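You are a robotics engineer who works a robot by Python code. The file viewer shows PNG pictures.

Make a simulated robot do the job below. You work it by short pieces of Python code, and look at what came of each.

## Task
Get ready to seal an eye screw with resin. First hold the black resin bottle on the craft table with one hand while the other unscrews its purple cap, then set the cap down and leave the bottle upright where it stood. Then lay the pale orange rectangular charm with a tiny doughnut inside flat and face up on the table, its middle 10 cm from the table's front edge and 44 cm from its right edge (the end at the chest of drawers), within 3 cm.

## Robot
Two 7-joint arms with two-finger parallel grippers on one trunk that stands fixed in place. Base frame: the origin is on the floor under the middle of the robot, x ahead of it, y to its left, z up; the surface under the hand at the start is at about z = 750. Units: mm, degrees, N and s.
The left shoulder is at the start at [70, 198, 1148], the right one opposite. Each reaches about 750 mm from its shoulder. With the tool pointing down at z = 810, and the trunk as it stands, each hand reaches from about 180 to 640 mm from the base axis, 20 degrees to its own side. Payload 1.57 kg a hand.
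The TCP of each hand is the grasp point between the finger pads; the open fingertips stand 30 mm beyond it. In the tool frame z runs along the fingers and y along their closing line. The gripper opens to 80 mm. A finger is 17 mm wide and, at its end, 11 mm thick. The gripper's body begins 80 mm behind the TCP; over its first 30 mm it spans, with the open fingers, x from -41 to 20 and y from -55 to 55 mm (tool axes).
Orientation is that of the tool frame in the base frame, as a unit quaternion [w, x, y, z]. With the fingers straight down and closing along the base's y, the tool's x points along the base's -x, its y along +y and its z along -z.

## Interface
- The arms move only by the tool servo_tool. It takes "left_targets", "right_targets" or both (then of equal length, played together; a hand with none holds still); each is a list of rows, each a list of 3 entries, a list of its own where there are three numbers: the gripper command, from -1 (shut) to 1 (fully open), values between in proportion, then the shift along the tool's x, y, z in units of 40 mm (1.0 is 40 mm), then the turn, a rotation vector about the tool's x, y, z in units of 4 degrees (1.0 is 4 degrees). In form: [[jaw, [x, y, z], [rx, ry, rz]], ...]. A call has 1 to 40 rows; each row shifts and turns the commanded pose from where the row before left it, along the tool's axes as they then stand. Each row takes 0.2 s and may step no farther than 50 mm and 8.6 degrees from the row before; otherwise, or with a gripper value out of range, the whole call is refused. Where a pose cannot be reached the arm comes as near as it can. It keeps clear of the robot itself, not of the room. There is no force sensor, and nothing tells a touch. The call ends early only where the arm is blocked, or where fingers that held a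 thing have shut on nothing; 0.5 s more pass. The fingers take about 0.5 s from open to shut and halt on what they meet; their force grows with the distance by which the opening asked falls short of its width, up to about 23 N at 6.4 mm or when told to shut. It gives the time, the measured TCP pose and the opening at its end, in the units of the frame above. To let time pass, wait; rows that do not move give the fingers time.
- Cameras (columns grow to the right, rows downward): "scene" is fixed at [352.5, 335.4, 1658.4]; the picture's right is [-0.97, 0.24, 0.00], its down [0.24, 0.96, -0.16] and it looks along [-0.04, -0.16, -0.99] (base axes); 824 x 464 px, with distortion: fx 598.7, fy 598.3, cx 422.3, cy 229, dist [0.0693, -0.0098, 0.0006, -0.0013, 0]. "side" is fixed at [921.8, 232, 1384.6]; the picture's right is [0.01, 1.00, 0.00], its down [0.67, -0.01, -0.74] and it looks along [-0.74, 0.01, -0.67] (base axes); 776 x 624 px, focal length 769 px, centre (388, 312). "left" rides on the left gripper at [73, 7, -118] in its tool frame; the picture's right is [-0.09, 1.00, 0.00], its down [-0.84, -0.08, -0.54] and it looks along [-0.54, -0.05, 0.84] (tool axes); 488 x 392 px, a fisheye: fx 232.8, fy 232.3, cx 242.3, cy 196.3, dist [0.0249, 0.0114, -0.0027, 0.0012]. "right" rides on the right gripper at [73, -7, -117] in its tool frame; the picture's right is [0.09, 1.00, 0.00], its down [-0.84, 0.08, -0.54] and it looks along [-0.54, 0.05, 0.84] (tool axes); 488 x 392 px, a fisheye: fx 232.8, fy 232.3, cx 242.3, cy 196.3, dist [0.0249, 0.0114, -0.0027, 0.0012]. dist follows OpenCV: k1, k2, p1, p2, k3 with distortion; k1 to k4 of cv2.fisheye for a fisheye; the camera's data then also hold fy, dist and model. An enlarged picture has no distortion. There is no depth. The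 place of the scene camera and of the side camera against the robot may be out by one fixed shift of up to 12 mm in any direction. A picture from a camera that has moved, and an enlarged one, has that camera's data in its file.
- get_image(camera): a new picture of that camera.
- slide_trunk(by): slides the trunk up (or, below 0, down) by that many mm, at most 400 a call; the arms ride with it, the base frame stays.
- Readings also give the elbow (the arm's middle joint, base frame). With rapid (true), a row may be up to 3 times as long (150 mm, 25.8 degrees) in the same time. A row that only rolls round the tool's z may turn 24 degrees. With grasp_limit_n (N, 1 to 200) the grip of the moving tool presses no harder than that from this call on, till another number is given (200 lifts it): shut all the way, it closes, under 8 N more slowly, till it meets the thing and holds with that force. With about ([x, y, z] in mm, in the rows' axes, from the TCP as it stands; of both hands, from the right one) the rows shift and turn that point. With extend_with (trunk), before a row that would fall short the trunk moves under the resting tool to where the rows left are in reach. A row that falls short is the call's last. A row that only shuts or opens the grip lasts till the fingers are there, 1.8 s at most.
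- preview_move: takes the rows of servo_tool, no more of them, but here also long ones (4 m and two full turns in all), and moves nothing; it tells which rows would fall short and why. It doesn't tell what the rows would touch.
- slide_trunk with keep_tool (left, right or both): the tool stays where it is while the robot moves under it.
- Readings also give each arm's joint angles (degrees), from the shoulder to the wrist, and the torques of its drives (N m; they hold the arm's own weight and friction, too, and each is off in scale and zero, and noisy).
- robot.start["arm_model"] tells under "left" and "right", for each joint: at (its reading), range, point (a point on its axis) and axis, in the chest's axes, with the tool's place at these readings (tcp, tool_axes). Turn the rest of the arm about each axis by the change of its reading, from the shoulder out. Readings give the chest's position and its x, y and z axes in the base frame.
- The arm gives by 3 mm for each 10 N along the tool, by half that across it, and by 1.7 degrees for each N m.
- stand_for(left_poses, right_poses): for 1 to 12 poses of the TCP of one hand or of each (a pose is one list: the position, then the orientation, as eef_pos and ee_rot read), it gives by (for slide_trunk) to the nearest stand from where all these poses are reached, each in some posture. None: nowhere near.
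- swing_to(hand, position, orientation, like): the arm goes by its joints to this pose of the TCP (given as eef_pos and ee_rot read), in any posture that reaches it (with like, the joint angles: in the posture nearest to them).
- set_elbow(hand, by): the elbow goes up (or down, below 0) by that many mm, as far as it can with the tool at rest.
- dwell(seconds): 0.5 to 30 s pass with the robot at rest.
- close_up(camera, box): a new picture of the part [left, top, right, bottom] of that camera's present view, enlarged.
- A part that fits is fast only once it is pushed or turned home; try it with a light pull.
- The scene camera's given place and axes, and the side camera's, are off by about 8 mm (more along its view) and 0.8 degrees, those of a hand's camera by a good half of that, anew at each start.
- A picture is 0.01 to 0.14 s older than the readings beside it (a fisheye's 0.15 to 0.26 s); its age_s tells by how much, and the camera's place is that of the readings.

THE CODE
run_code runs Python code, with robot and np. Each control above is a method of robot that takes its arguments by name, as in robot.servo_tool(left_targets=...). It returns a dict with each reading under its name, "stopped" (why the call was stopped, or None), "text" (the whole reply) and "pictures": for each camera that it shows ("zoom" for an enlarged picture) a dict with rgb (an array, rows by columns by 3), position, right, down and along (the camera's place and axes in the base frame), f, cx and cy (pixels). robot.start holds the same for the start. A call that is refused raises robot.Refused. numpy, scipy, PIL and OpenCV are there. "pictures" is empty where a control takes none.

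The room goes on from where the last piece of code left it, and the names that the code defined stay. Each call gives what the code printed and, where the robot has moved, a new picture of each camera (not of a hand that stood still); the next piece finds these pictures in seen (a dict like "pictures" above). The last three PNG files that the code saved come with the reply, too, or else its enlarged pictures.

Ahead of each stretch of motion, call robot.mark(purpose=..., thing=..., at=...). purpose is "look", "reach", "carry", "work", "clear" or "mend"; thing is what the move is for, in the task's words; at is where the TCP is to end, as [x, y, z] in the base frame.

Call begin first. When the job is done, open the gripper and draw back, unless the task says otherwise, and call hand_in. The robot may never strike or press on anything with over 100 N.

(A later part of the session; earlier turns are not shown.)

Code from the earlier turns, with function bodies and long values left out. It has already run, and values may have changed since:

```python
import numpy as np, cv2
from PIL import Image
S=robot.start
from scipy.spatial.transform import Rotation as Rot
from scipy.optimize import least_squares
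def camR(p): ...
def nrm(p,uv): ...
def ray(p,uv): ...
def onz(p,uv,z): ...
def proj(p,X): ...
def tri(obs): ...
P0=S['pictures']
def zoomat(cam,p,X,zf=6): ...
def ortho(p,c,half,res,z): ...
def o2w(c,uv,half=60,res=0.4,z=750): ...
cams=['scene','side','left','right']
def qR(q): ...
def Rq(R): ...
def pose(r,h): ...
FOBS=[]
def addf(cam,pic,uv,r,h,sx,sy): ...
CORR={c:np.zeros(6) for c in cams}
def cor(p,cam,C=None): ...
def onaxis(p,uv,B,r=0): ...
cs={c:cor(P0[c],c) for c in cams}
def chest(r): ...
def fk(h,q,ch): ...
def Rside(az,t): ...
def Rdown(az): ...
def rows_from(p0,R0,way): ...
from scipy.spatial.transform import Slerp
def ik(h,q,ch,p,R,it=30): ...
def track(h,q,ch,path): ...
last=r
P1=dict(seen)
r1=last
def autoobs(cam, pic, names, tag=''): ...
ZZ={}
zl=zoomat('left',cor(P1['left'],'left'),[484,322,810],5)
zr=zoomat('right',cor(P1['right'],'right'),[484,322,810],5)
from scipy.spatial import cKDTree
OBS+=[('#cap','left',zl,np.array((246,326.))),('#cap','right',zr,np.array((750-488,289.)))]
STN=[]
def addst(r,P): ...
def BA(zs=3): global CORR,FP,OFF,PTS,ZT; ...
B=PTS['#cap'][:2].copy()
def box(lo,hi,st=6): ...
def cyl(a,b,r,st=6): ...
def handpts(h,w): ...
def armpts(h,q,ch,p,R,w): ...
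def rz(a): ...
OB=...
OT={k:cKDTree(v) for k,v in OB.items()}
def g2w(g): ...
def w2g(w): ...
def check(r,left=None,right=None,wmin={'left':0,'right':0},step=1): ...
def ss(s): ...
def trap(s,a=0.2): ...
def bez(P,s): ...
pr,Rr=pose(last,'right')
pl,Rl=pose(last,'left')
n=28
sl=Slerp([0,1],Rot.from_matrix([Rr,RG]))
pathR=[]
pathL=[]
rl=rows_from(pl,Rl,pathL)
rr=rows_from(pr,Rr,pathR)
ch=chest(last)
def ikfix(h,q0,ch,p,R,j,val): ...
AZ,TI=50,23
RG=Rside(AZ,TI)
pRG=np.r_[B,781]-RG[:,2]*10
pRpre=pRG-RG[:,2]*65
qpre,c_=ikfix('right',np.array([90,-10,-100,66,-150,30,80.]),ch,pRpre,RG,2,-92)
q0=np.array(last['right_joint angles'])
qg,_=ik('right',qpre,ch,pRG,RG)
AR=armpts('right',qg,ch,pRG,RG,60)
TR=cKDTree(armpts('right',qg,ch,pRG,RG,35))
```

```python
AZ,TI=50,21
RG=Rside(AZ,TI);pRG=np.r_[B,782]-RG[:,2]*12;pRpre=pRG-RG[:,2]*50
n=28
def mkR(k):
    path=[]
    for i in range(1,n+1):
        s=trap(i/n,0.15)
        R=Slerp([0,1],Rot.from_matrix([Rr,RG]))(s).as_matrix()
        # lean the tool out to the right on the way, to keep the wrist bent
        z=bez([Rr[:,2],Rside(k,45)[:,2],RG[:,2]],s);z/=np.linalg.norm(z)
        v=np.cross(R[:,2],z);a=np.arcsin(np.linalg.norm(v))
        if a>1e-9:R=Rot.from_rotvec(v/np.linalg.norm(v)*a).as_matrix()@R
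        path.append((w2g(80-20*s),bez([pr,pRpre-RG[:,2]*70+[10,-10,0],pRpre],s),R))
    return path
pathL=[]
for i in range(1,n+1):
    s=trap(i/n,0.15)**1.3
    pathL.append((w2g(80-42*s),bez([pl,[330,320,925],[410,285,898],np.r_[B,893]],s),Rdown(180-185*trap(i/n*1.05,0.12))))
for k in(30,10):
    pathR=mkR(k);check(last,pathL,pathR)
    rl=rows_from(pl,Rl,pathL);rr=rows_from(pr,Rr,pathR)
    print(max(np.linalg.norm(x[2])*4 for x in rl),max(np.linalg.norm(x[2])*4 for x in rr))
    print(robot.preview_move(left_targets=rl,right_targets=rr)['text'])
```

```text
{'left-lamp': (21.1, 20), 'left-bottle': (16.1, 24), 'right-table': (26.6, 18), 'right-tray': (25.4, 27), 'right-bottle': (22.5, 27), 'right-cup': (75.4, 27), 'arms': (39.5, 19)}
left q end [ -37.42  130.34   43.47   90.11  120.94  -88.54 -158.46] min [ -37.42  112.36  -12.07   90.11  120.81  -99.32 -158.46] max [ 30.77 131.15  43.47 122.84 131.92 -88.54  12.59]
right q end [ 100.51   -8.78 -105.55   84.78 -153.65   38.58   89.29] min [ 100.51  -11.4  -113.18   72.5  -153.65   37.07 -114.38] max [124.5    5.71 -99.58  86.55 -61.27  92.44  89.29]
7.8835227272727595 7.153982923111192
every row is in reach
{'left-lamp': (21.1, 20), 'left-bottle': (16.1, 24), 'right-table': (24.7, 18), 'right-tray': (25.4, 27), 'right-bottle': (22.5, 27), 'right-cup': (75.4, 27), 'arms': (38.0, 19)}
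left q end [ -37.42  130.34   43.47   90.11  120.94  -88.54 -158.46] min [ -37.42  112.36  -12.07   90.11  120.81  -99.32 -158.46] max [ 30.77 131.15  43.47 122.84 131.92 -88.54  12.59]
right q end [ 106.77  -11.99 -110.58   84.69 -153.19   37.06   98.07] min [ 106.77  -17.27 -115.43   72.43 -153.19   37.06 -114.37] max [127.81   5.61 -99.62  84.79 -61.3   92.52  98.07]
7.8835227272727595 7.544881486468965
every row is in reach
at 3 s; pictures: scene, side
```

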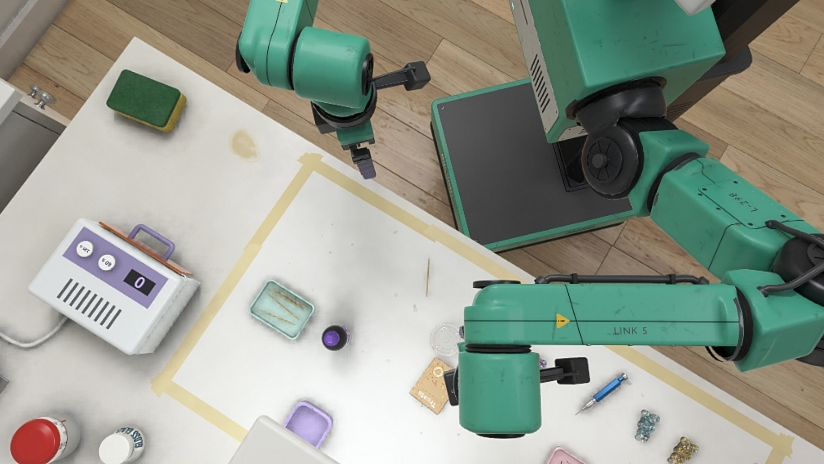

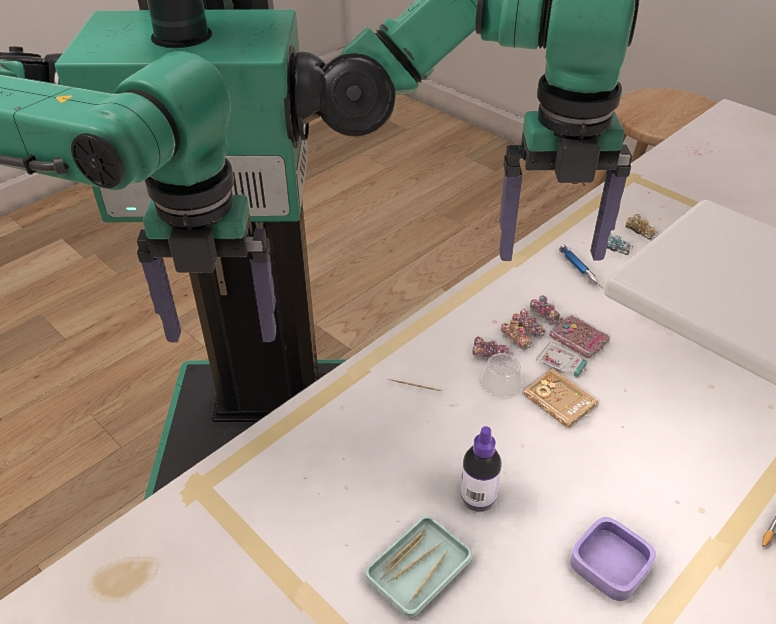

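```python
pathR=mkR(30)
CMD={'left':(pl,Rl),'right':(pr,Rr)}
def go(left=None,right=None,**kw):
    global last
    a={}
    if left: a['left_targets']=rows_from(*CMD['left'],left)
    if right: a['right_targets']=rows_from(*CMD['right'],right)
    r=robot.servo_tool(**a,**kw);last=r
    print(r['text'])
    for h,pth in(('left',left),('right',right)):
        if pth:
            CMD[h]=(pth[-1][1],pth[-1][2]);p,R=pose(r,h)
            print(h,'meas-cmd',p-CMD[h][0],np.degrees(Rot.from_matrix(R@CMD[h][1].T).as_rotvec()))
            if r['stopped']: CMD[h]=(p,R)
    if r['stopped']: print('STOPPED',r['stopped'])
    return r
robot.mark(purpose='reach',thing='black resin bottle and its purple cap',at=[float(v) for v in pRG])
r=go(pathL[:19],pathR[:19])
```

```text
clock: 7.7
left_eef_pos: [402.8, 308.9, 906.3]
left_ee_rot: [0.0, 0.93, 0.366, -0.001]
left_grip_width: 51.9
left_joint angles: [-13.0, 119.3, 31.3, 113.9, 122.4, -91.9, -101.1]
left_joint torques: [7.26, 6.81, 6.45, -2.73, -0.69, 0.05, -0.05]
left_elbow: [125.1, 407.6, 1094.3]
right_eef_pos: [427.9, 232.9, 821.5]
right_ee_rot: [-0.012, 0.672, 0.588, 0.45]
right_grip_width: 66.0
right_joint angles: [122.6, -9.7, -112.6, 87.9, -113.1, 37.7, 40.7]
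right_joint torques: [9.78, 3.88, 5.22, -3.11, -0.12, -0.11, -0.03]
right_elbow: [279.5, -130.2, 1088.0]
left joints allow a turn about the tool's z of: [70.0, -290.0]
right joints allow a turn about the tool's z of: [180.0, -60.0]
trunk travel left (down, up): [-542.0, 398.0]
chest position: [1.9, 0.3, 967.0]
chest axes: [[1.0, 0.0, -0.0021], [0.0, 1.0, -0.0016], [0.0021, 0.0016, 1.0]]
left meas-cmd [-2.25  0.37  1.07] [-0.04  0.11  0.14]
right meas-cmd [-0.71 -2.52 -1.27] [0.05 0.02 0.29]
at 8 s; pictures: scene, right, left, side
```

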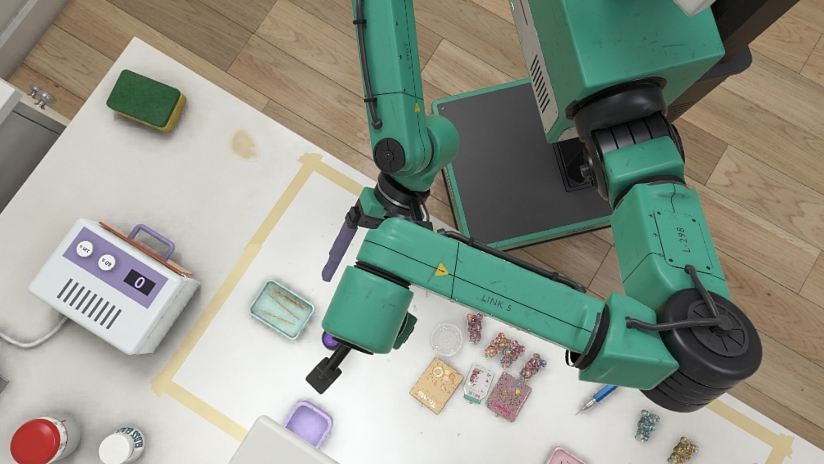

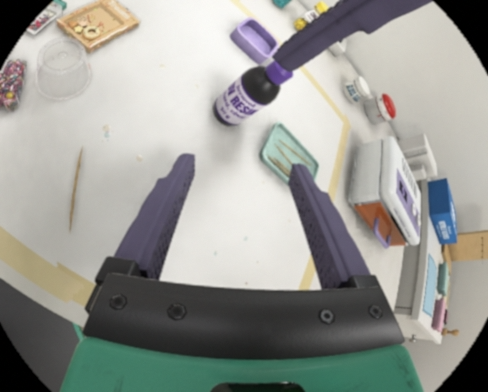

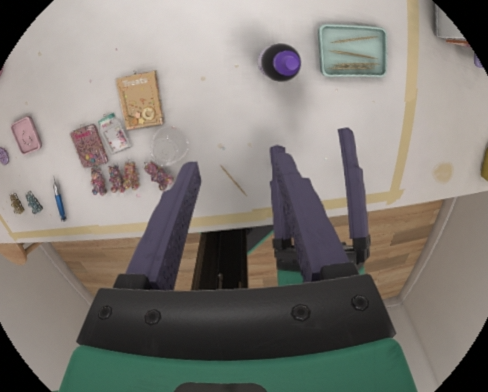

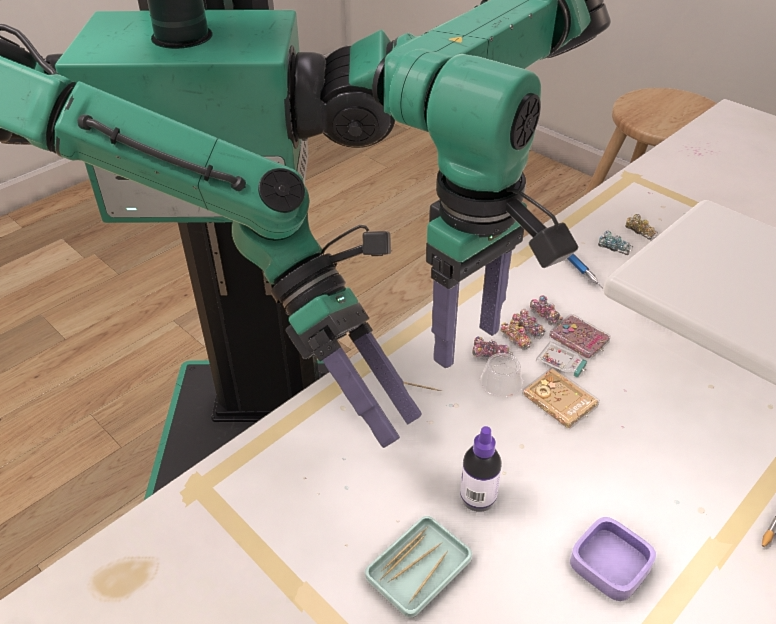

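```python
P2=dict(seen);r2=last;addst(r2,P2)
autoobs('left',P2['left'],['a','b','c','d','e','j','tc_in','tc_a','tc_b','j3','pk']);autoobs('right',P2['right'],['a','b','c','d','e','j'])
zl=zoomat('left',cor(P2['left'],'left'),[484,322,830],5); zr=zoomat('right',cor(P2['right'],'right'),[484,322,805],4)
zch=zoomat('scene',cs['scene'],[345,420,755],6);zch2=zoomat('side',cs['side'],[355,420,755],6);zch3=zoomat('left',cor(P2['left'],'left'),[350,425,755],5)
Image.fromarray(np.hstack([zl['rgb'],zr['rgb'],zch3['rgb']])).save('b.png');Image.fromarray(zch['rgb']).save('a.png');Image.fromarray(zch2['rgb']).save('c.png')
print(proj(cor(zl,'left'),PTS['#cap']),proj(cor(zr,'right'),PTS['#cap']))
```

```text
left a 0.97 [-2.6  2.2]
left b 0.96 [-2.4  2. ]
left c 0.94 [-2.8  1.8]
left d 0.96 [-2.8  1.8]
left e 0.28 [ 0.  -4.4]
left j 1.0 [-2.8  1.4]
left tc_in 0.99 [-1.8  0.4]
left tc_a 0.99 [-2.   0.4]
left tc_b 0.95 [-1.8  0.8]
left j3 0.99 [-3.2  2.2]
left pk 0.93 [-3.   3.2]
right a 0.85 [-1.  2.]
right b 0.84 [-0.8  1.4]
right c 0.74 [-1.4  0.8]
right d 0.81 [-1.4  1. ]
right e 0.51 [3. 5.]
right j 1.0 [-1.4  0.6]
[239.01 289.13] [366.39 167.69]
at 8 s; pictures: b.png, a.png, c.png
```

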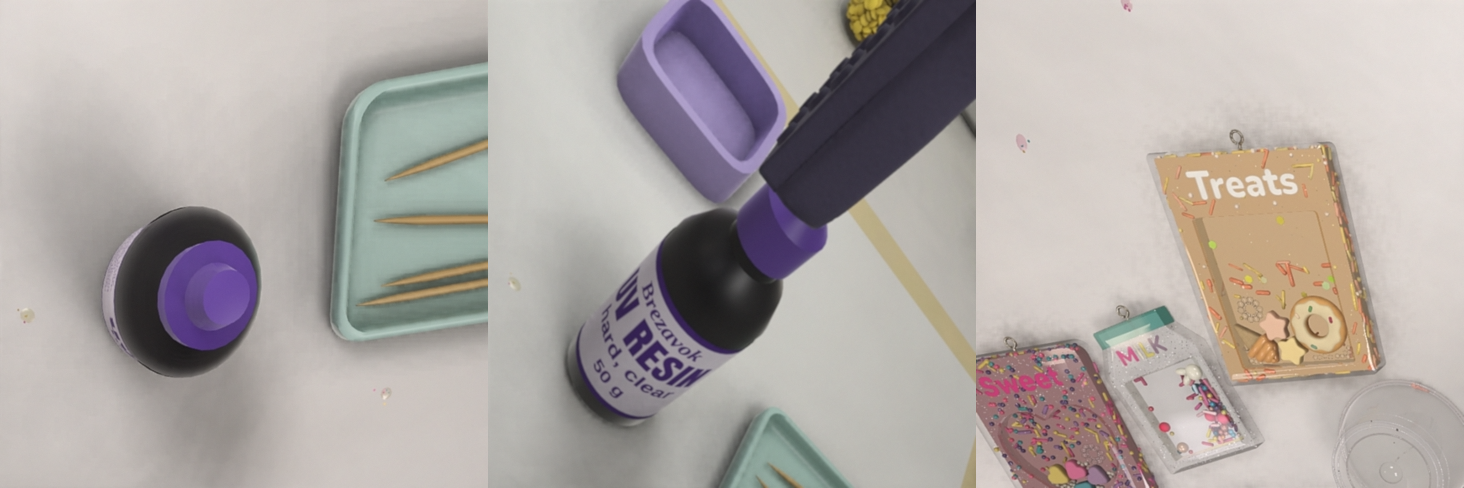

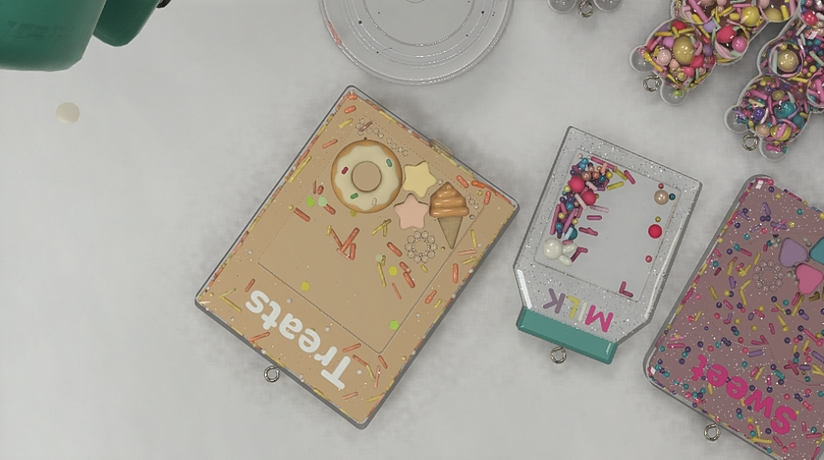

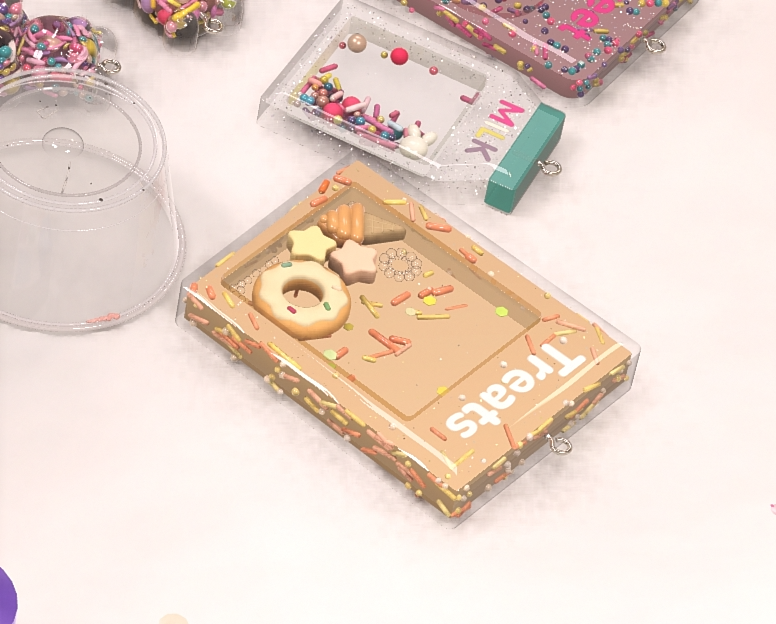

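```python
OBS+=[('#cap','left',zl,np.array((226,297.)))]
BA();B=PTS['#cap'][:2].copy();cs={c:cor(P0[c],c) for c in cams}
for c in cams:print(c,CORR[c])
for rr_ in(S,r1,r2):
    for h in('left','right'): print(h,fk(h,rr_[h+'_joint angles'],chest(rr_))[0]-rr_[h+'_eef_pos'])
check(last,pathL[19:],pathR[19:])
```

```text
cost 50.62211275077468 393 zt 750.2599982344462 fp [-0.35  0.83 -0.14] off [[0.2, 0.3, -0.2], [-0.3, 0.3, 0.5], [-1.7, -0.0, 0.7], [-0.2, 0.8, 0.0], [1.5, -1.2, -0.8], [0.5, -0.2, -0.3], [0.0, 0.0, 0.0]]
#cap [483.51 321.9  851.16]
scene [-2.45 -3.13 -0.77 -0.34 -0.43 -0.52]
side [ 5.67  4.94  3.86  0.53 -0.57  0.05]
left [ 1.5   2.3   2.74 -0.16  0.26  0.66]
right [-1.56  1.11  2.36  0.28  0.4  -0.36]
left [-2.98 -0.97  2.73]
right [-2.72 -1.13  3.53]
left [-2.77  0.35  2.56]
right [-2.3  -1.45  0.41]
left [-1.38 -2.18  1.78]
right [-2.   -1.84  1.36]
{'left-lamp': (21.1, 1), 'left-bottle': (16.1, 5), 'right-table': (26.6, 0), 'right-tray': (25.4, 8), 'right-bottle': (22.5, 8), 'right-cup': (75.4, 8), 'arms': (39.5, 0)}
left q end [ -37.25  130.35   43.34   89.9   121.01  -88.67 -158.69] min [ -37.25  121.17   33.46   89.9   120.89  -90.48 -158.69] max [ -17.74  130.35   43.34  110.67  121.99  -88.67 -110.38]
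right q end [ 100.25   -8.84 -105.17   84.5  -153.41   38.62   88.62] min [ 100.25  -11.3  -112.18   84.5  -153.41   37.53   49.48] max [ 120.1    -8.84 -105.17   86.06 -118.61   39.18   88.62]
at 8 s; pictures: none, as the robot has not moved
```

```python
r=go(pathL[19:],pathR[19:])
```

```text
clock: 9.9
left_eef_pos: [483.8, 321.8, 894.3]
left_ee_rot: [0.001, 0.999, -0.041, 0.002]
left_grip_width: 39.2
left_joint angles: [-36.0, 129.5, 43.3, 91.7, 120.8, -88.8, -157.4]
left_joint torques: [10.51, 4.98, 6.26, -2.39, -0.8, 0.08, -0.01]
left_elbow: [184.3, 377.2, 1095.6]
right_eef_pos: [446.5, 277.8, 803.1]
right_ee_rot: [-0.239, 0.748, 0.349, 0.512]
right_grip_width: 59.7
right_joint angles: [99.5, -7.9, -104.5, 85.8, -153.7, 39.6, 87.8]
right_joint torques: [10.98, -0.05, 7.36, -1.48, -0.29, -0.09, -0.07]
right_elbow: [312.2, -136.6, 1001.7]
left joints allow a turn about the tool's z of: [10.0, -340.0]
right joints allow a turn about the tool's z of: [140.0, -50.0]
trunk travel left (down, up): [-542.0, 398.0]
chest position: [2.8, 1.3, 968.0]
chest axes: [[1.0, 0.0, -0.0028], [0.0, 1.0, -0.0015], [0.0028, 0.0015, 1.0]]
left meas-cmd [-0.57  0.32  1.3 ] [-0.12 -0.22  0.3 ]
right meas-cmd [-0.66  0.66 -1.12] [-0.16  0.14  0.03]
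at 10 s; pictures: scene, right, left, side
```

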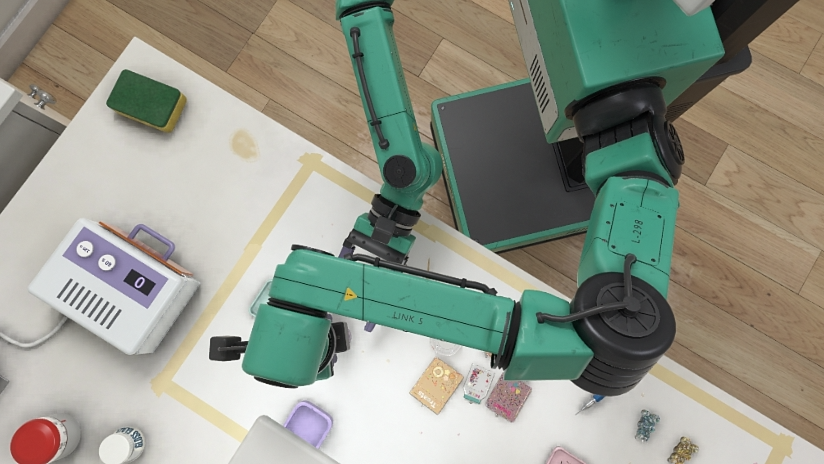

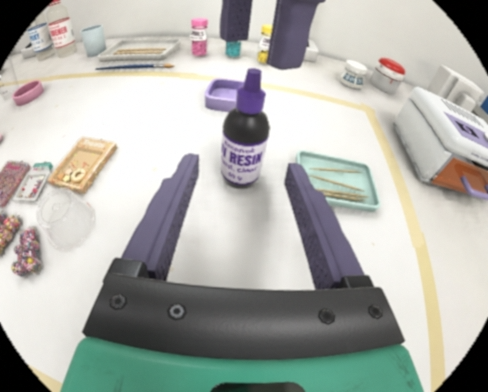

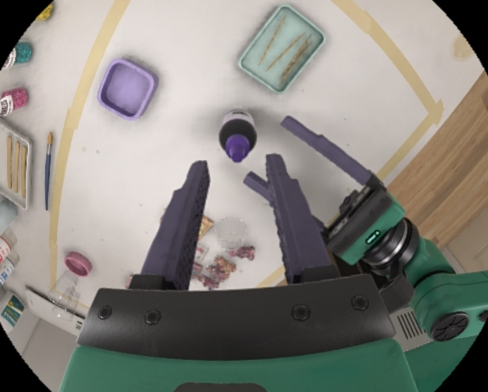

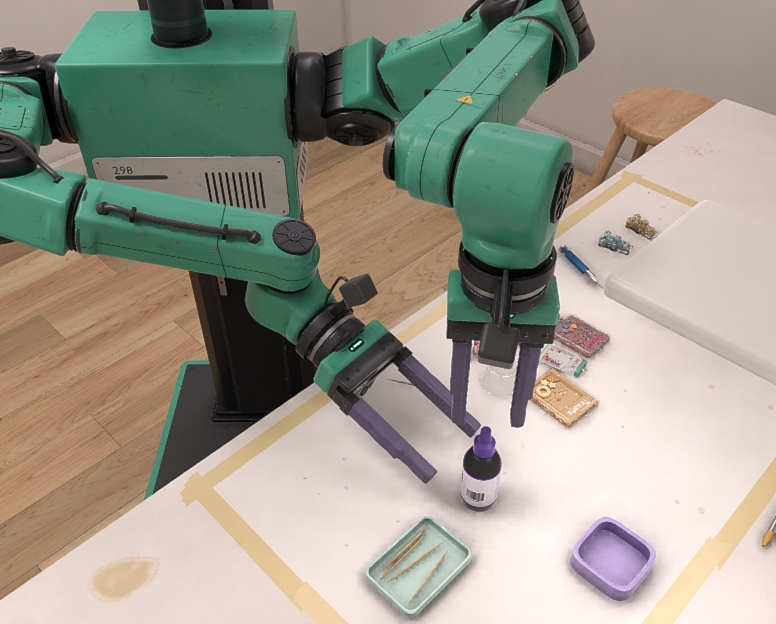

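```python
P3=dict(seen);r3=last;addst(r3,P3)
autoobs('left',P3['left'],['a','b','j2','j2d','tc_in','tc_a','tc_b','stain']);autoobs('right',P3['right'],['a','b','j2','pk'])
zl=zoomat('left',cor(P3['left'],'left'),[484,322,845],5); zr=zoomat('right',cor(P3['right'],'right'),[484,322,845],4)
zsd=zoomat('side',cs['side'],[478,315,835],5)
def ov(z,cam,r,hands=('left','right')):
    im=z['rgb'].copy();c=cor(z,cam)
    for h in hands:
        p,R=pose(r,h)
        for s in(-1,1):
            for x in(-1,1):
                u=proj(c,p+R@[x*(8.5+FP[0]),(r[h+'_grip_width']/2+FP[1])*s,30+FP[2]])
                if 0<u[0]<im.shape[1] and 0<u[1]<im.shape[0]:
                    print(cam,h,'sx',x,'sy',s,u.round(0));cv2.circle(im,(int(round(u[0])),int(round(u[1]))),2,(255,0,0),-1)
    u=proj(c,PTS['#cap']);cv2.circle(im,(int(round(u[0])),int(round(u[1]))),2,(0,255,0),-1);print(cam,'cap',u)
    return im
Image.fromarray(np.hstack([ov(zl,'left',last),ov(zr,'right',last)])).save('b.png');Image.fromarray(ov(zsd,'side',last)).save('a.png')
```

```text
left a 0.44 [-4.2  2. ]
left b 0.4 [ 1.6 -5. ]
left j2 0.99 [0.6 1.4]
left j2d 0.32 [0.8 1. ]
left tc_in 0.99 [0.2 0.8]
left tc_a 0.93 [0.2 0.8]
left tc_b 0.93 [0.4 1.2]
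left stain 0.99 [0.  0.4]
right a 0.93 [2.2 0.8]
right b 0.29 [3.2 2.2]
right j2 0.93 [1.4 0.2]
right pk 0.88 [2.2 0.2]
left left sx -1 sy -1 [119. 368.]
left left sx 1 sy -1 [100. 269.]
left left sx -1 sy 1 [387. 343.]
left left sx 1 sy 1 [383. 241.]
left right sx -1 sy -1 [305. 331.]
left right sx 1 sy -1 [285. 350.]
left right sx -1 sy 1 [458.  95.]
left right sx 1 sy 1 [446. 100.]
left cap [246.27 273.45]
right left sx -1 sy -1 [154. 136.]
right left sx 1 sy -1 [226. 127.]
right left sx -1 sy 1 [285. 229.]
right left sx 1 sy 1 [362. 214.]
right cap [239.79 252.37]
side left sx -1 sy -1 [560. 203.]
side left sx 1 sy -1 [563. 275.]
side left sx -1 sy 1 [326. 190.]
side left sx 1 sy 1 [325. 261.]
side right sx -1 sy -1 [363. 322.]
side right sx 1 sy -1 [393. 287.]
side right sx -1 sy 1 [173. 521.]
side right sx 1 sy 1 [202. 488.]
side cap [438.17 279.29]
at 10 s; pictures: b.png, a.png
```

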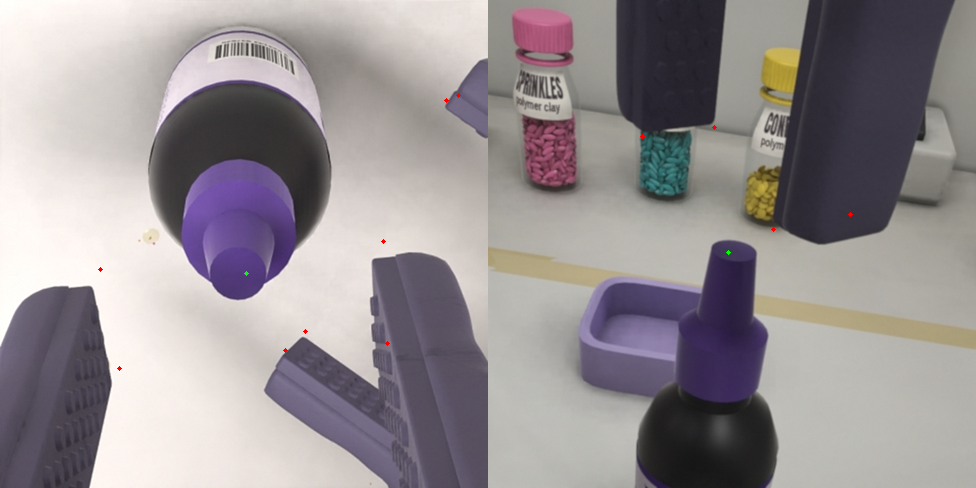

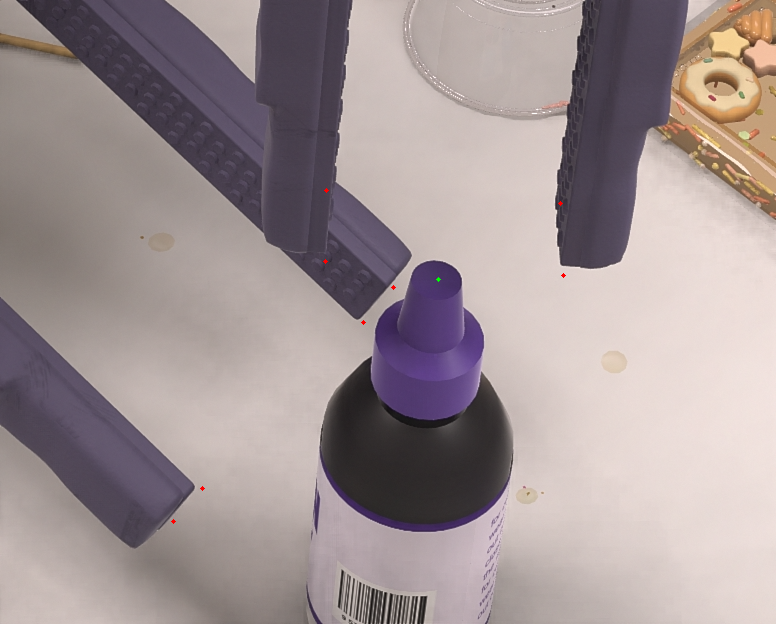

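```python
for h in('left','right'):
    for rr_,P in((S,P0),(r1,P1),(r2,P2),(r3,P3)):
        p,R=pose(rr_,h);print(h,R.T@(P[h]['position']-p),P[h]['position'],np.degrees(Rot.from_matrix(R.T@camR(P[h])).as_rotvec()))
print(zl['position'],zr['position'])
```

```text
left [  74.43    8.   -116.55] [ 235.2  407.3 1235.1] [-24.82 -27.39  92.37]
left [  73.94   10.2  -118.95] [ 235.5  408.5 1057. ] [-24.84 -27.32  92.32]
left [  74.35    5.82 -118.24] [ 461.4  355.4 1024.4] [-24.75 -27.07  92.32]
left [  72.1     6.07 -117.9 ] [ 554.7  310.1 1012.5] [-24.86 -27.19  92.38]
right [  72.5   -7.  -117.7] [ 310.8   68.6 1197.7] [-26.6  -24.1   82.19]
right [  72.9   -6.5 -117.2] [ 310.3   68.5 1019.3] [-26.6  -24.23  82.21]
right [  74.63   -8.03 -117.26] [345.  229.6 933.3] [-26.77 -24.33  82.2 ]
right [  72.55   -6.16 -115.98] [389.2 219.  912.7] [-26.73 -24.15  82.07]
[ 554.7  310.1 1012.5] [389.2 219.  912.7]
at 10 s; pictures: none, as the robot has not moved
```

```python
CN={'left':np.array([73,7,-117.7]),'right':np.array([73,-7,-117.2])}
def addf2(cam,pic,r,h,l):
    for uv,sx,sy in l: addf(cam,pic,uv,r,h,sx,sy)
addf2('left',zl,r3,'left',[((92,287),1,-1),((112,382),-1,-1),((373,258),1,1)])
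addf2('side',zsd,r3,'left',[((562,265),1,-1),((326,252),1,1)])
addf2('side',zsd,r3,'right',[((358,320),-1,-1),((388,287),1,-1),((195,487),1,1)])
OBS+=[('#cap','left',zl,np.array((238,273.))),('#cap','right',zr,np.array((734-488,252.)))]
STN=[];seenp=set()
def addst(r,P):
    for h in('left','right'):
        p,R=pose(r,h)
        if h in P:
            cp=np.array(P[h]['position']);T=(p+cp-R@CN[h])/2
            for pic in [o[2] for o in OBS if o[1]==h]+[o[1] for o in FOBS if o[0]==h]:
                if id(pic) not in seenp and np.allclose(pic['position'],cp,atol=0.01): pic['position']=T+R@CN[h];seenp.add(id(pic))
        else: T=p
        for i,o in enumerate(FOBS):
            if np.allclose(o[3],p,atol=0.01): FOBS[i]=o[:3]+(T,)+o[4:]
        STN.append((T,T+R@CN[h]))
for rr_,P in((S,P0),(r1,P1),(r2,P2),(r3,P3)): addst(rr_,P)
BA();B=PTS['#cap'][:2].copy();cs={c:cor(P0[c],c) for c in cams}
for c in cams:print(c,CORR[c])
TL=STN[6][0]+OFF[6];TRr=STN[7][0]+OFF[7]
print('left true',TL,'cmd',CMD['left'][0]);print('right true',TRr,'cmd',CMD['right'][0])
cz=cor(zr,'right');cz['position']=cz['position']+OFF[7]
for n_,uv,r_ in[('top',(246,252),0),('cap sh',(233,347),9.7),('cap bot',(230,401),9.7),('neck',(229,412),8)]: print(n_,onaxis(cz,uv,B,r_))
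Rl_=pose(last,'left')[1]
print(proj(cz,[TL+Rl_@[x*8.2,-20.4,30] for x in(-1,1)]))
```

```text
cost 31.466412347639814 453 zt 749.7301242592057 fp [-0.35  0.85 -0.21] off [[0.1, 0.2, -0.0], [-0.1, -0.0, 0.6], [-0.3, -0.4, 0.3], [-0.1, 0.5, -0.4], [0.9, -0.5, -0.4], [0.7, 0.8, -0.1], [-0.8, 0.0, 0.2], [-0.4, -0.7, -0.1], [0.0, 0.0, 0.0]]
#cap [484.28 321.79 850.62]
scene [-2.6  -3.43 -1.86 -0.35 -0.46 -0.52]
side [ 5.94  4.8   1.97  0.48 -0.58  0.07]
left [ 2.23  0.34  2.33 -0.32  0.27  0.64]
right [-1.58  1.79  2.13  0.28  0.39 -0.37]
left true [482.55 322.3  894.61] cmd [484.37 321.48 893.  ]
right true [446.73 277.23 802.59] cmd [447.16 277.14 804.22]
top [  0.36 850.51]
cap sh [  0.33 836.33]
cap bot [  1.28 824.01]
neck [  1.42 820.12]
[[149.16 131.99]
 [221.3  123.62]]
at 10 s; pictures: none, as the robot has not moved
```

```python
CMD['left']=(TL*0.8+CMD['left'][0]*0.2,CMD['left'][1]);CMD['right']=(TRr*0.8+CMD['right'][0]*0.2,CMD['right'][1])
pRG=np.r_[B,782]-RG[:,2]*12;pLG=np.r_[B,854.7]
n=7;pL=[];pR=[]
a0,b0=CMD['left'][0],CMD['right'][0]
for i in range(1,n+1):
    s=trap(i/n,0.3)
    pR.append((w2g(60),b0+(pRG-b0)*s,RG))
pR+=[(-1,pRG,RG)]*3
for i in range(1,n+4):
    s=trap(i/(n+1),0.3)
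    pL.append((w2g(38),a0+(pLG-a0)*s,Rdown(-5-9*s)))
check(last,pL,pR,wmin={'left':0,'right':36})
robot.mark(purpose='reach',thing='black resin bottle',at=[float(v) for v in pRG])
r=go(pL,pR)
zl=robot.close_up(camera='left',box=[185,115,295,225])['pictures']['zoom'];zr=robot.close_up(camera='right',box=[185,20,325,160])['pictures']['zoom'];zsd=zoomat('side',cs['side'],[484,322,810],5)
Image.fromarray(np.hstack([ov(zl,'left',last,['left']),ov(zr,'right',last,['left'])])).save('b.png');Image.fromarray(ov(zsd,'side',last)).save('a.png')
```

```text
{'left-table': (74.7, 7), 'left-lamp': (28.7, 0), 'left-tray': (68.4, 9), 'left-bottle': (8.8, 5), 'right-table': (17.6, 6), 'right-tray': (13.6, 5), 'right-bottle': (0.3, 9), 'right-cup': (69.2, 6), 'right-dish': (72.6, 7), 'arms': (19.5, 9)}
left q end [ -40.23  127.66   42.29   94.43  117.5   -83.82 -165.73] min [ -40.23  127.66   42.29   90.91  117.5   -88.64 -165.73] max [ -36.87  129.72   43.29   94.43  120.69  -83.82 -158.57]
right q end [  95.42  -18.22 -107.15   65.28 -150.67   30.15   83.3 ] min [  95.42  -18.22 -107.15   65.28 -154.07   30.15   83.3 ] max [  98.95   -8.74 -104.65   84.16 -150.67   38.8    87.7 ]
clock: 12.4
left_eef_pos: [483.3, 320.8, 855.2]
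left_ee_rot: [0.0, 0.993, -0.118, -0.001]
left_grip_width: 39.2
left_joint angles: [-39.7, 127.4, 42.3, 95.4, 117.4, -84.0, -164.6]
left_joint torques: [10.55, 5.06, 6.34, -2.33, -0.79, 0.01, -0.09]
left_elbow: [191.8, 382.9, 1083.9]
right_eef_pos: [475.4, 310.8, 786.7]
right_ee_rot: [-0.239, 0.747, 0.349, 0.513]
right_grip_width: 33.6
right_joint angles: [95.8, -17.3, -107.0, 67.5, -151.6, 31.3, 84.4]
right_joint torques: [10.28, -0.04, 6.19, -1.14, -0.26, -0.06, -0.05]
right_elbow: [301.2, -98.8, 983.0]
left joints allow a turn about the tool's z of: [10.0, -350.0]
right joints allow a turn about the tool's z of: [150.0, -20.0]
trunk travel left (down, up): [-542.0, 398.0]
chest position: [2.1, 2.4, 968.0]
chest axes: [[1.0, 0.0, -0.0028], [0.0, 1.0, -0.0017], [0.0028, 0.0017, 1.0]]
left meas-cmd [-0.98 -0.99  0.5 ] [0.01 0.11 0.45]
right meas-cmd [-1.68 -2.41  0.4 ] [-0.09 -0.    0.04]
left left sx -1 sy -1 [131. 303.]
left left sx 1 sy -1 [114. 216.]
left left sx -1 sy 1 [370. 281.]
left left sx 1 sy 1 [366. 192.]
left cap [236.05 324.41]
right left sx -1 sy -1 [146. 334.]
right left sx 1 sy -1 [219. 322.]
right left sx -1 sy 1 [236. 469.]
right left sx 1 sy 1 [319. 448.]
right cap [248.88 243.71]
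side left sx -1 sy -1 [505. 242.]
side left sx 1 sy -1 [494. 312.]
side left sx -1 sy 1 [283. 203.]
side left sx 1 sy 1 [269. 271.]
side right sx -1 sy -1 [468. 421.]
side right sx 1 sy -1 [501. 388.]
side right sx -1 sy 1 [363. 540.]
side right sx 1 sy 1 [395. 509.]
side cap [403.54 171.54]
at 12 s; pictures: scene, right, left, side, b.png, a.png
```

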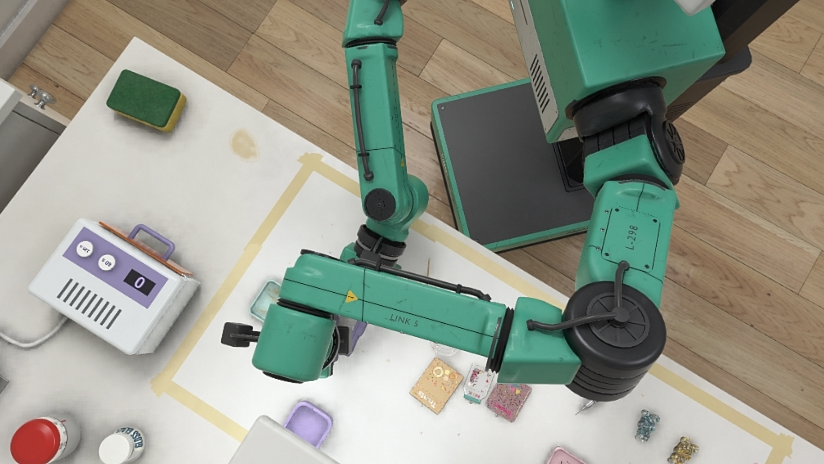

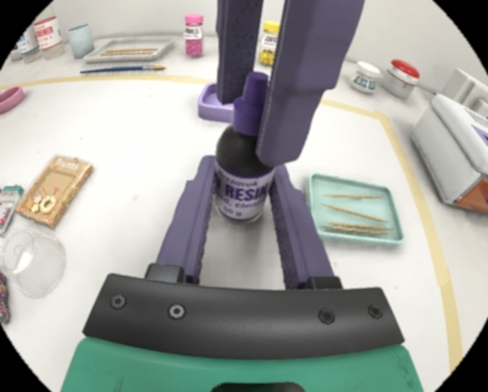

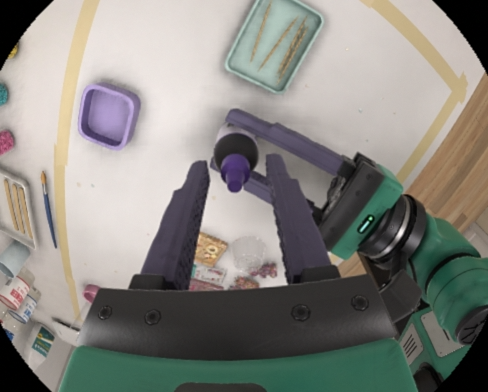

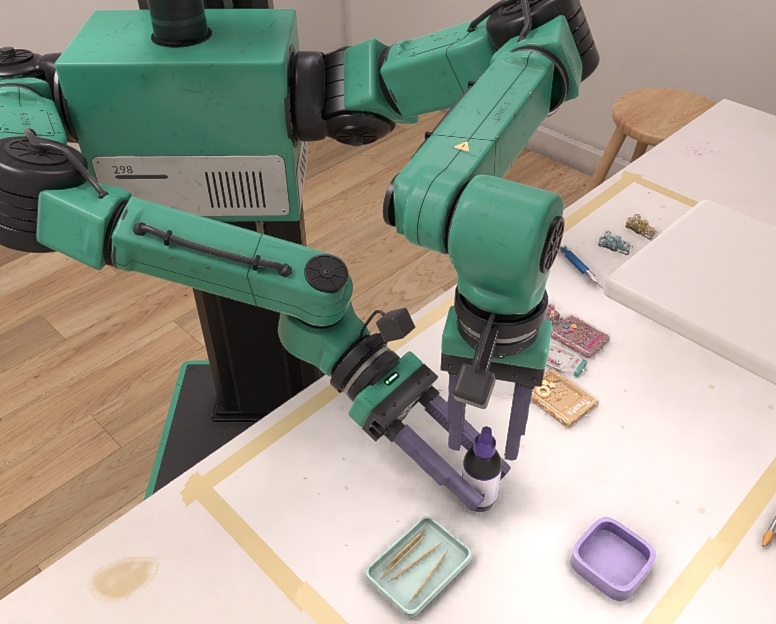

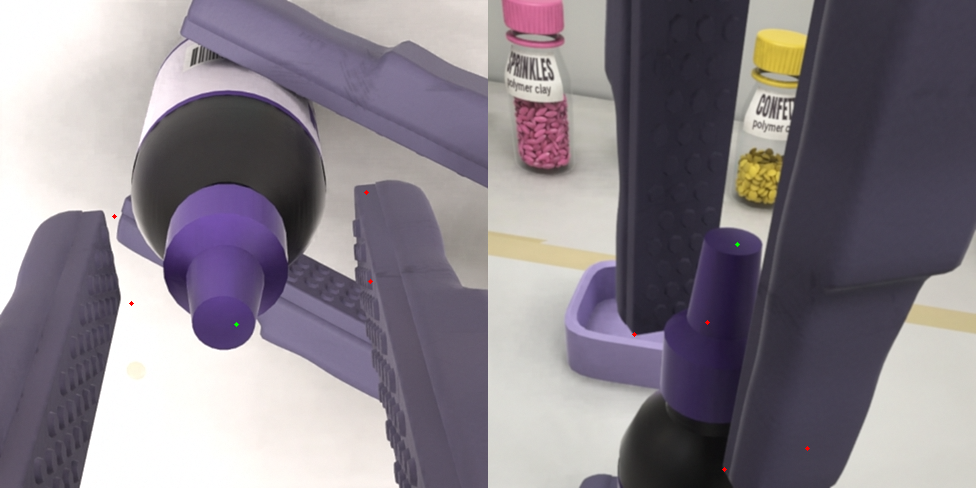

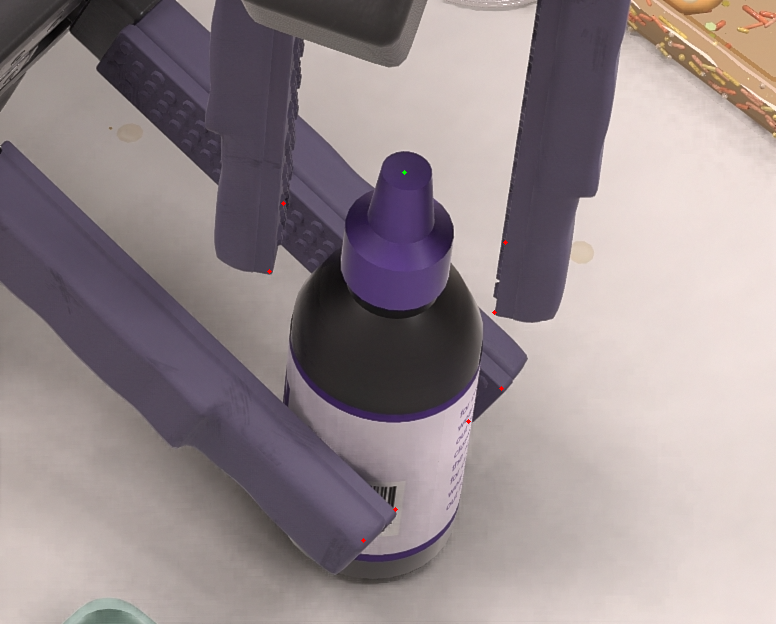

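```python
zs_ref=zsd;zr_ref=zr
pLG=CMD['left'][0]+np.array([0.3,1.0,0])
robot.mark(purpose='work',thing='purple cap',at=[float(v) for v in pLG])
az0=-14;pitch=2.5
pL=[(w2g(38),pLG,Rdown(az0)),(-1,pLG,Rdown(az0)),(-1,pLG,Rdown(az0))]
ang=0
for d_ in[3,6,9,12,15,15,15,15]:
    ang+=d_;pL.append((-1,pLG+[0,0,pitch*ang/360],Rdown(az0+ang)))
rows=rows_from(*CMD['left'],pL);print(rows[-1])
try:
    r=go(pL)
except robot.Refused as e_:
    print('refused',e_)
def look():
    a=robot.close_up(camera='right',box=[185,50,315,230])['pictures']['zoom'];b=zoomat('side',cs['side'],[484,322,810],5);c=robot.close_up(camera='left',box=[185,115,295,225])['pictures']['zoom']
    Image.fromarray(np.hstack([a['rgb'],c['rgb']])).save('b.png');Image.fromarray(b['rgb']).save('a.png');return a,b,c
L1=look()
```

```text
[-1.0, [1.5945921863892028e-19, 0.0, -0.0026041666666657194], [2.296212748401289e-16, -8.929466269954082e-32, -3.750000000000002]]
clock: 15.4
left_eef_pos: [484.6, 325.1, 854.4]
left_ee_rot: [-0.001, 0.787, 0.617, 0.001]
left_grip_width: 20.1
left_joint angles: [-34.2, 133.3, 32.7, 94.2, 124.1, -79.0, -78.3]
left_joint torques: [9.72, 6.15, 6.48, -3.2, -0.65, 0.02, -0.1]
left_elbow: [191.3, 369.6, 1107.0]
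right_eef_pos: [475.6, 310.8, 786.7]
right_ee_rot: [-0.239, 0.746, 0.347, 0.515]
right_grip_width: 33.6
right_joint angles: [95.8, -17.1, -106.9, 67.7, -151.9, 31.3, 84.6]
right_joint torques: [10.54, 0.51, 6.47, -1.65, -0.16, -0.22, -0.1]
right_elbow: [299.8, -97.4, 981.3]
left joints allow a turn about the tool's z of: [100.0, -260.0]
trunk travel left (down, up): [-542.0, 398.0]
chest position: [3.0, 0.6, 967.7]
chest axes: [[1.0, 0.0, -0.0027], [0.0, 1.0, -0.0018], [0.0027, 0.0018, 1.0]]
left meas-cmd [ 0.02  2.31 -0.93] [ 0.16 -0.02  0.19]
at 15 s; pictures: scene, left, side, b.png, a.png
```

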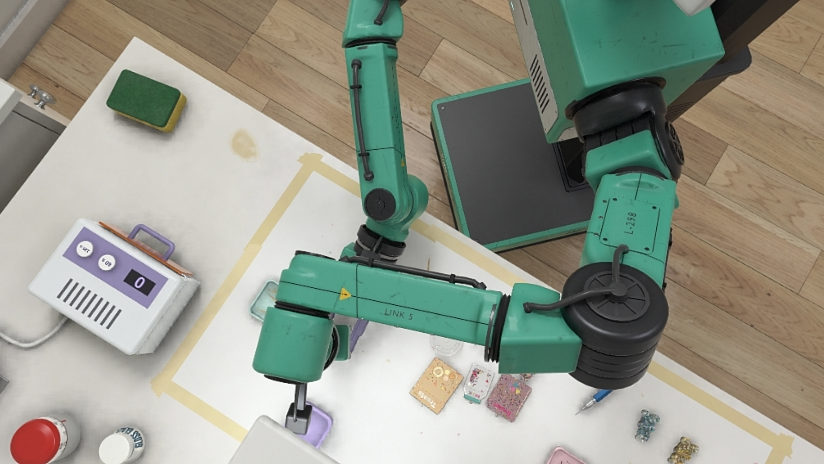

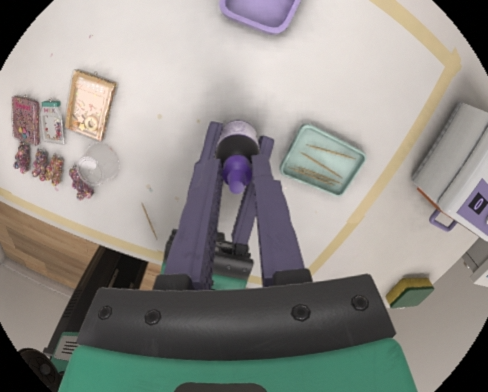

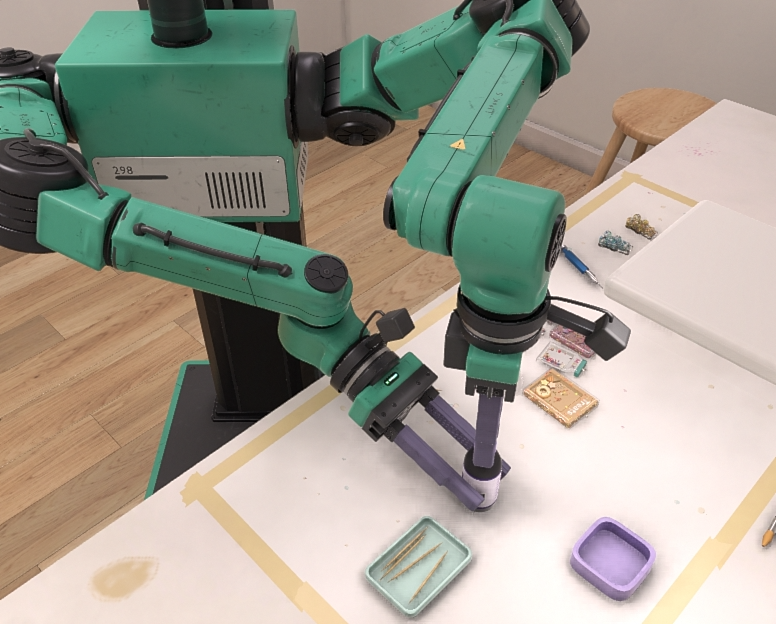

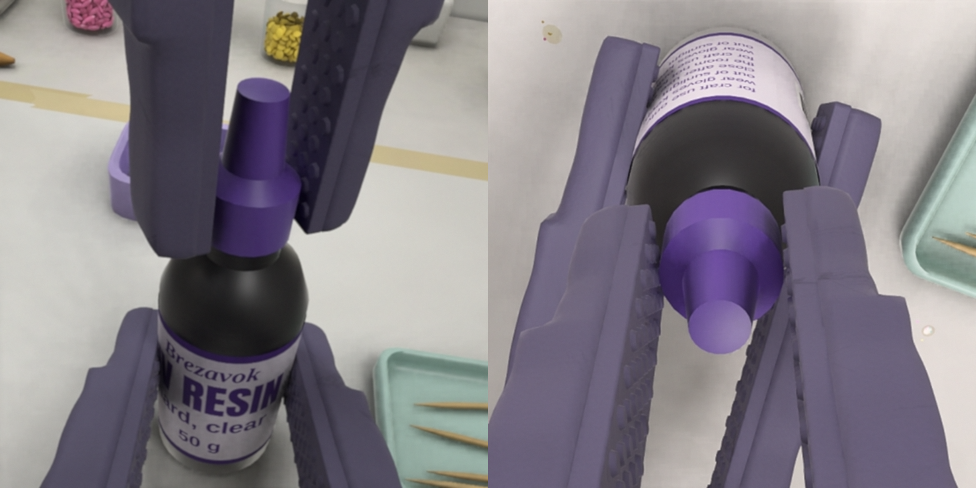

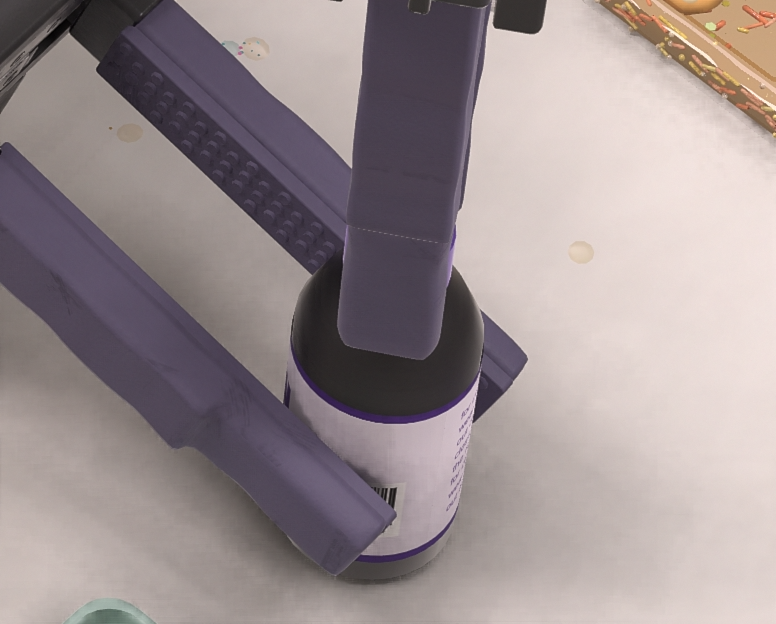

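```python
def asref(z):
    q=dict(z)
    R=camR(zr_ref) if False else None
    return q
print(camR(zr_ref).round(3),camR(L1[0]).round(3),L1[0]['f'],L1[0]['cx'],L1[0]['cy'])
czr=cor(zr_ref,'right')
def captop(z,uv):
    full=robot.get_image(camera='right')['pictures']['right']
    return camR(full).T@ray(z,uv)[0]
Rc0=RG@Rot.from_rotvec(np.radians([-26.67,-24.2,82.17])).as_matrix()
d0=Rc0.T@ray(zr_ref,(244,242))[0];d1=captop(L1[0],(263,91));print(d0*1000,d1*1000)
def zof(d):
    v=Rc0@d;o=pRG+RG@CN['right'];return o[2]+v[2]*np.linalg.norm(B-o[:2])/np.linalg.norm(v[:2])
print(zof(d0),zof(d1))
zz=robot.close_up(camera='right',box=[210,65,292,147])['pictures']['zoom']
```

```text
[[ 0.78 -0.46  0.42]
 [-0.62 -0.67  0.42]
 [ 0.09 -0.58 -0.81]] [[ 0.78 -0.46  0.42]
 [-0.61 -0.67  0.42]
 [ 0.09 -0.59 -0.8 ]] 545.5 221.5 405.7
[  64.17 -491.61  868.45] [  65.76 -498.57  864.38]
854.370255686689 855.2955754801887
at 15 s; pictures: 152_zoom.png
```

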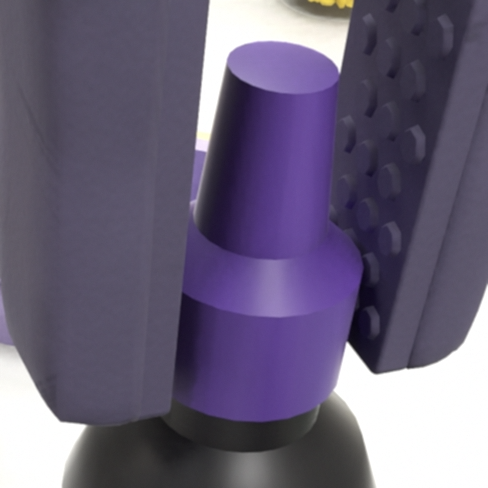

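```python
p0=CMD['left'][0];az0=76;pitch=3.2;pL=[];ang=0
for d_ in[8,14]+[19]*11+[12,5]:
    ang+=d_;pL.append((-1,p0+[0,0,0.2+pitch*ang/360],Rdown(az0+ang)))
print(ang)
robot.mark(purpose='work',thing='purple cap',at=[float(v) for v in pL[-1][1]])
pv=robot.preview_move(left_targets=rows_from(*CMD['left'],pL));print(pv['text'])
if 'every row' in pv['text']:
    r=go(pL);azL=az0+ang
L2=look()
zz2=robot.close_up(camera='right',box=[210,65,292,147])['pictures']['zoom'];Image.fromarray(np.hstack([zz['rgb'],zz2['rgb']])).save('c.png')
```

```text
248
every row is in reach
clock: 18.8
left_eef_pos: [485.4, 321.8, 858.5]
left_ee_rot: [0.001, 0.951, -0.308, 0.001]
left_grip_width: 20.1
left_joint angles: [-32.3, 135.9, 29.5, 93.5, 127.4, -77.4, 167.9]
left_joint torques: [10.48, 6.02, 5.99, -3.78, -0.91, -0.36, -0.11]
left_elbow: [190.6, 365.8, 1114.8]
right_eef_pos: [475.4, 310.8, 787.2]
right_ee_rot: [-0.24, 0.746, 0.348, 0.515]
right_grip_width: 33.6
right_joint angles: [96.0, -17.1, -106.8, 67.8, -151.8, 31.3, 84.5]
right_joint torques: [10.43, 0.86, 5.36, -1.99, -0.13, 0.22, -0.09]
right_elbow: [299.9, -99.1, 983.9]
left joints allow a turn about the tool's z of: [350.0, -10.0]
trunk travel left (down, up): [-542.0, 398.0]
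chest position: [3.8, 1.2, 966.8]
chest axes: [[1.0, 0.0, -0.0028], [0.0, 1.0, -0.0016], [0.0028, 0.0016, 1.0]]
left meas-cmd [ 0.82 -0.99  0.77] [-0.14 -0.07  0.11]
at 19 s; pictures: scene, left, side, b.png, a.png, c.png
```

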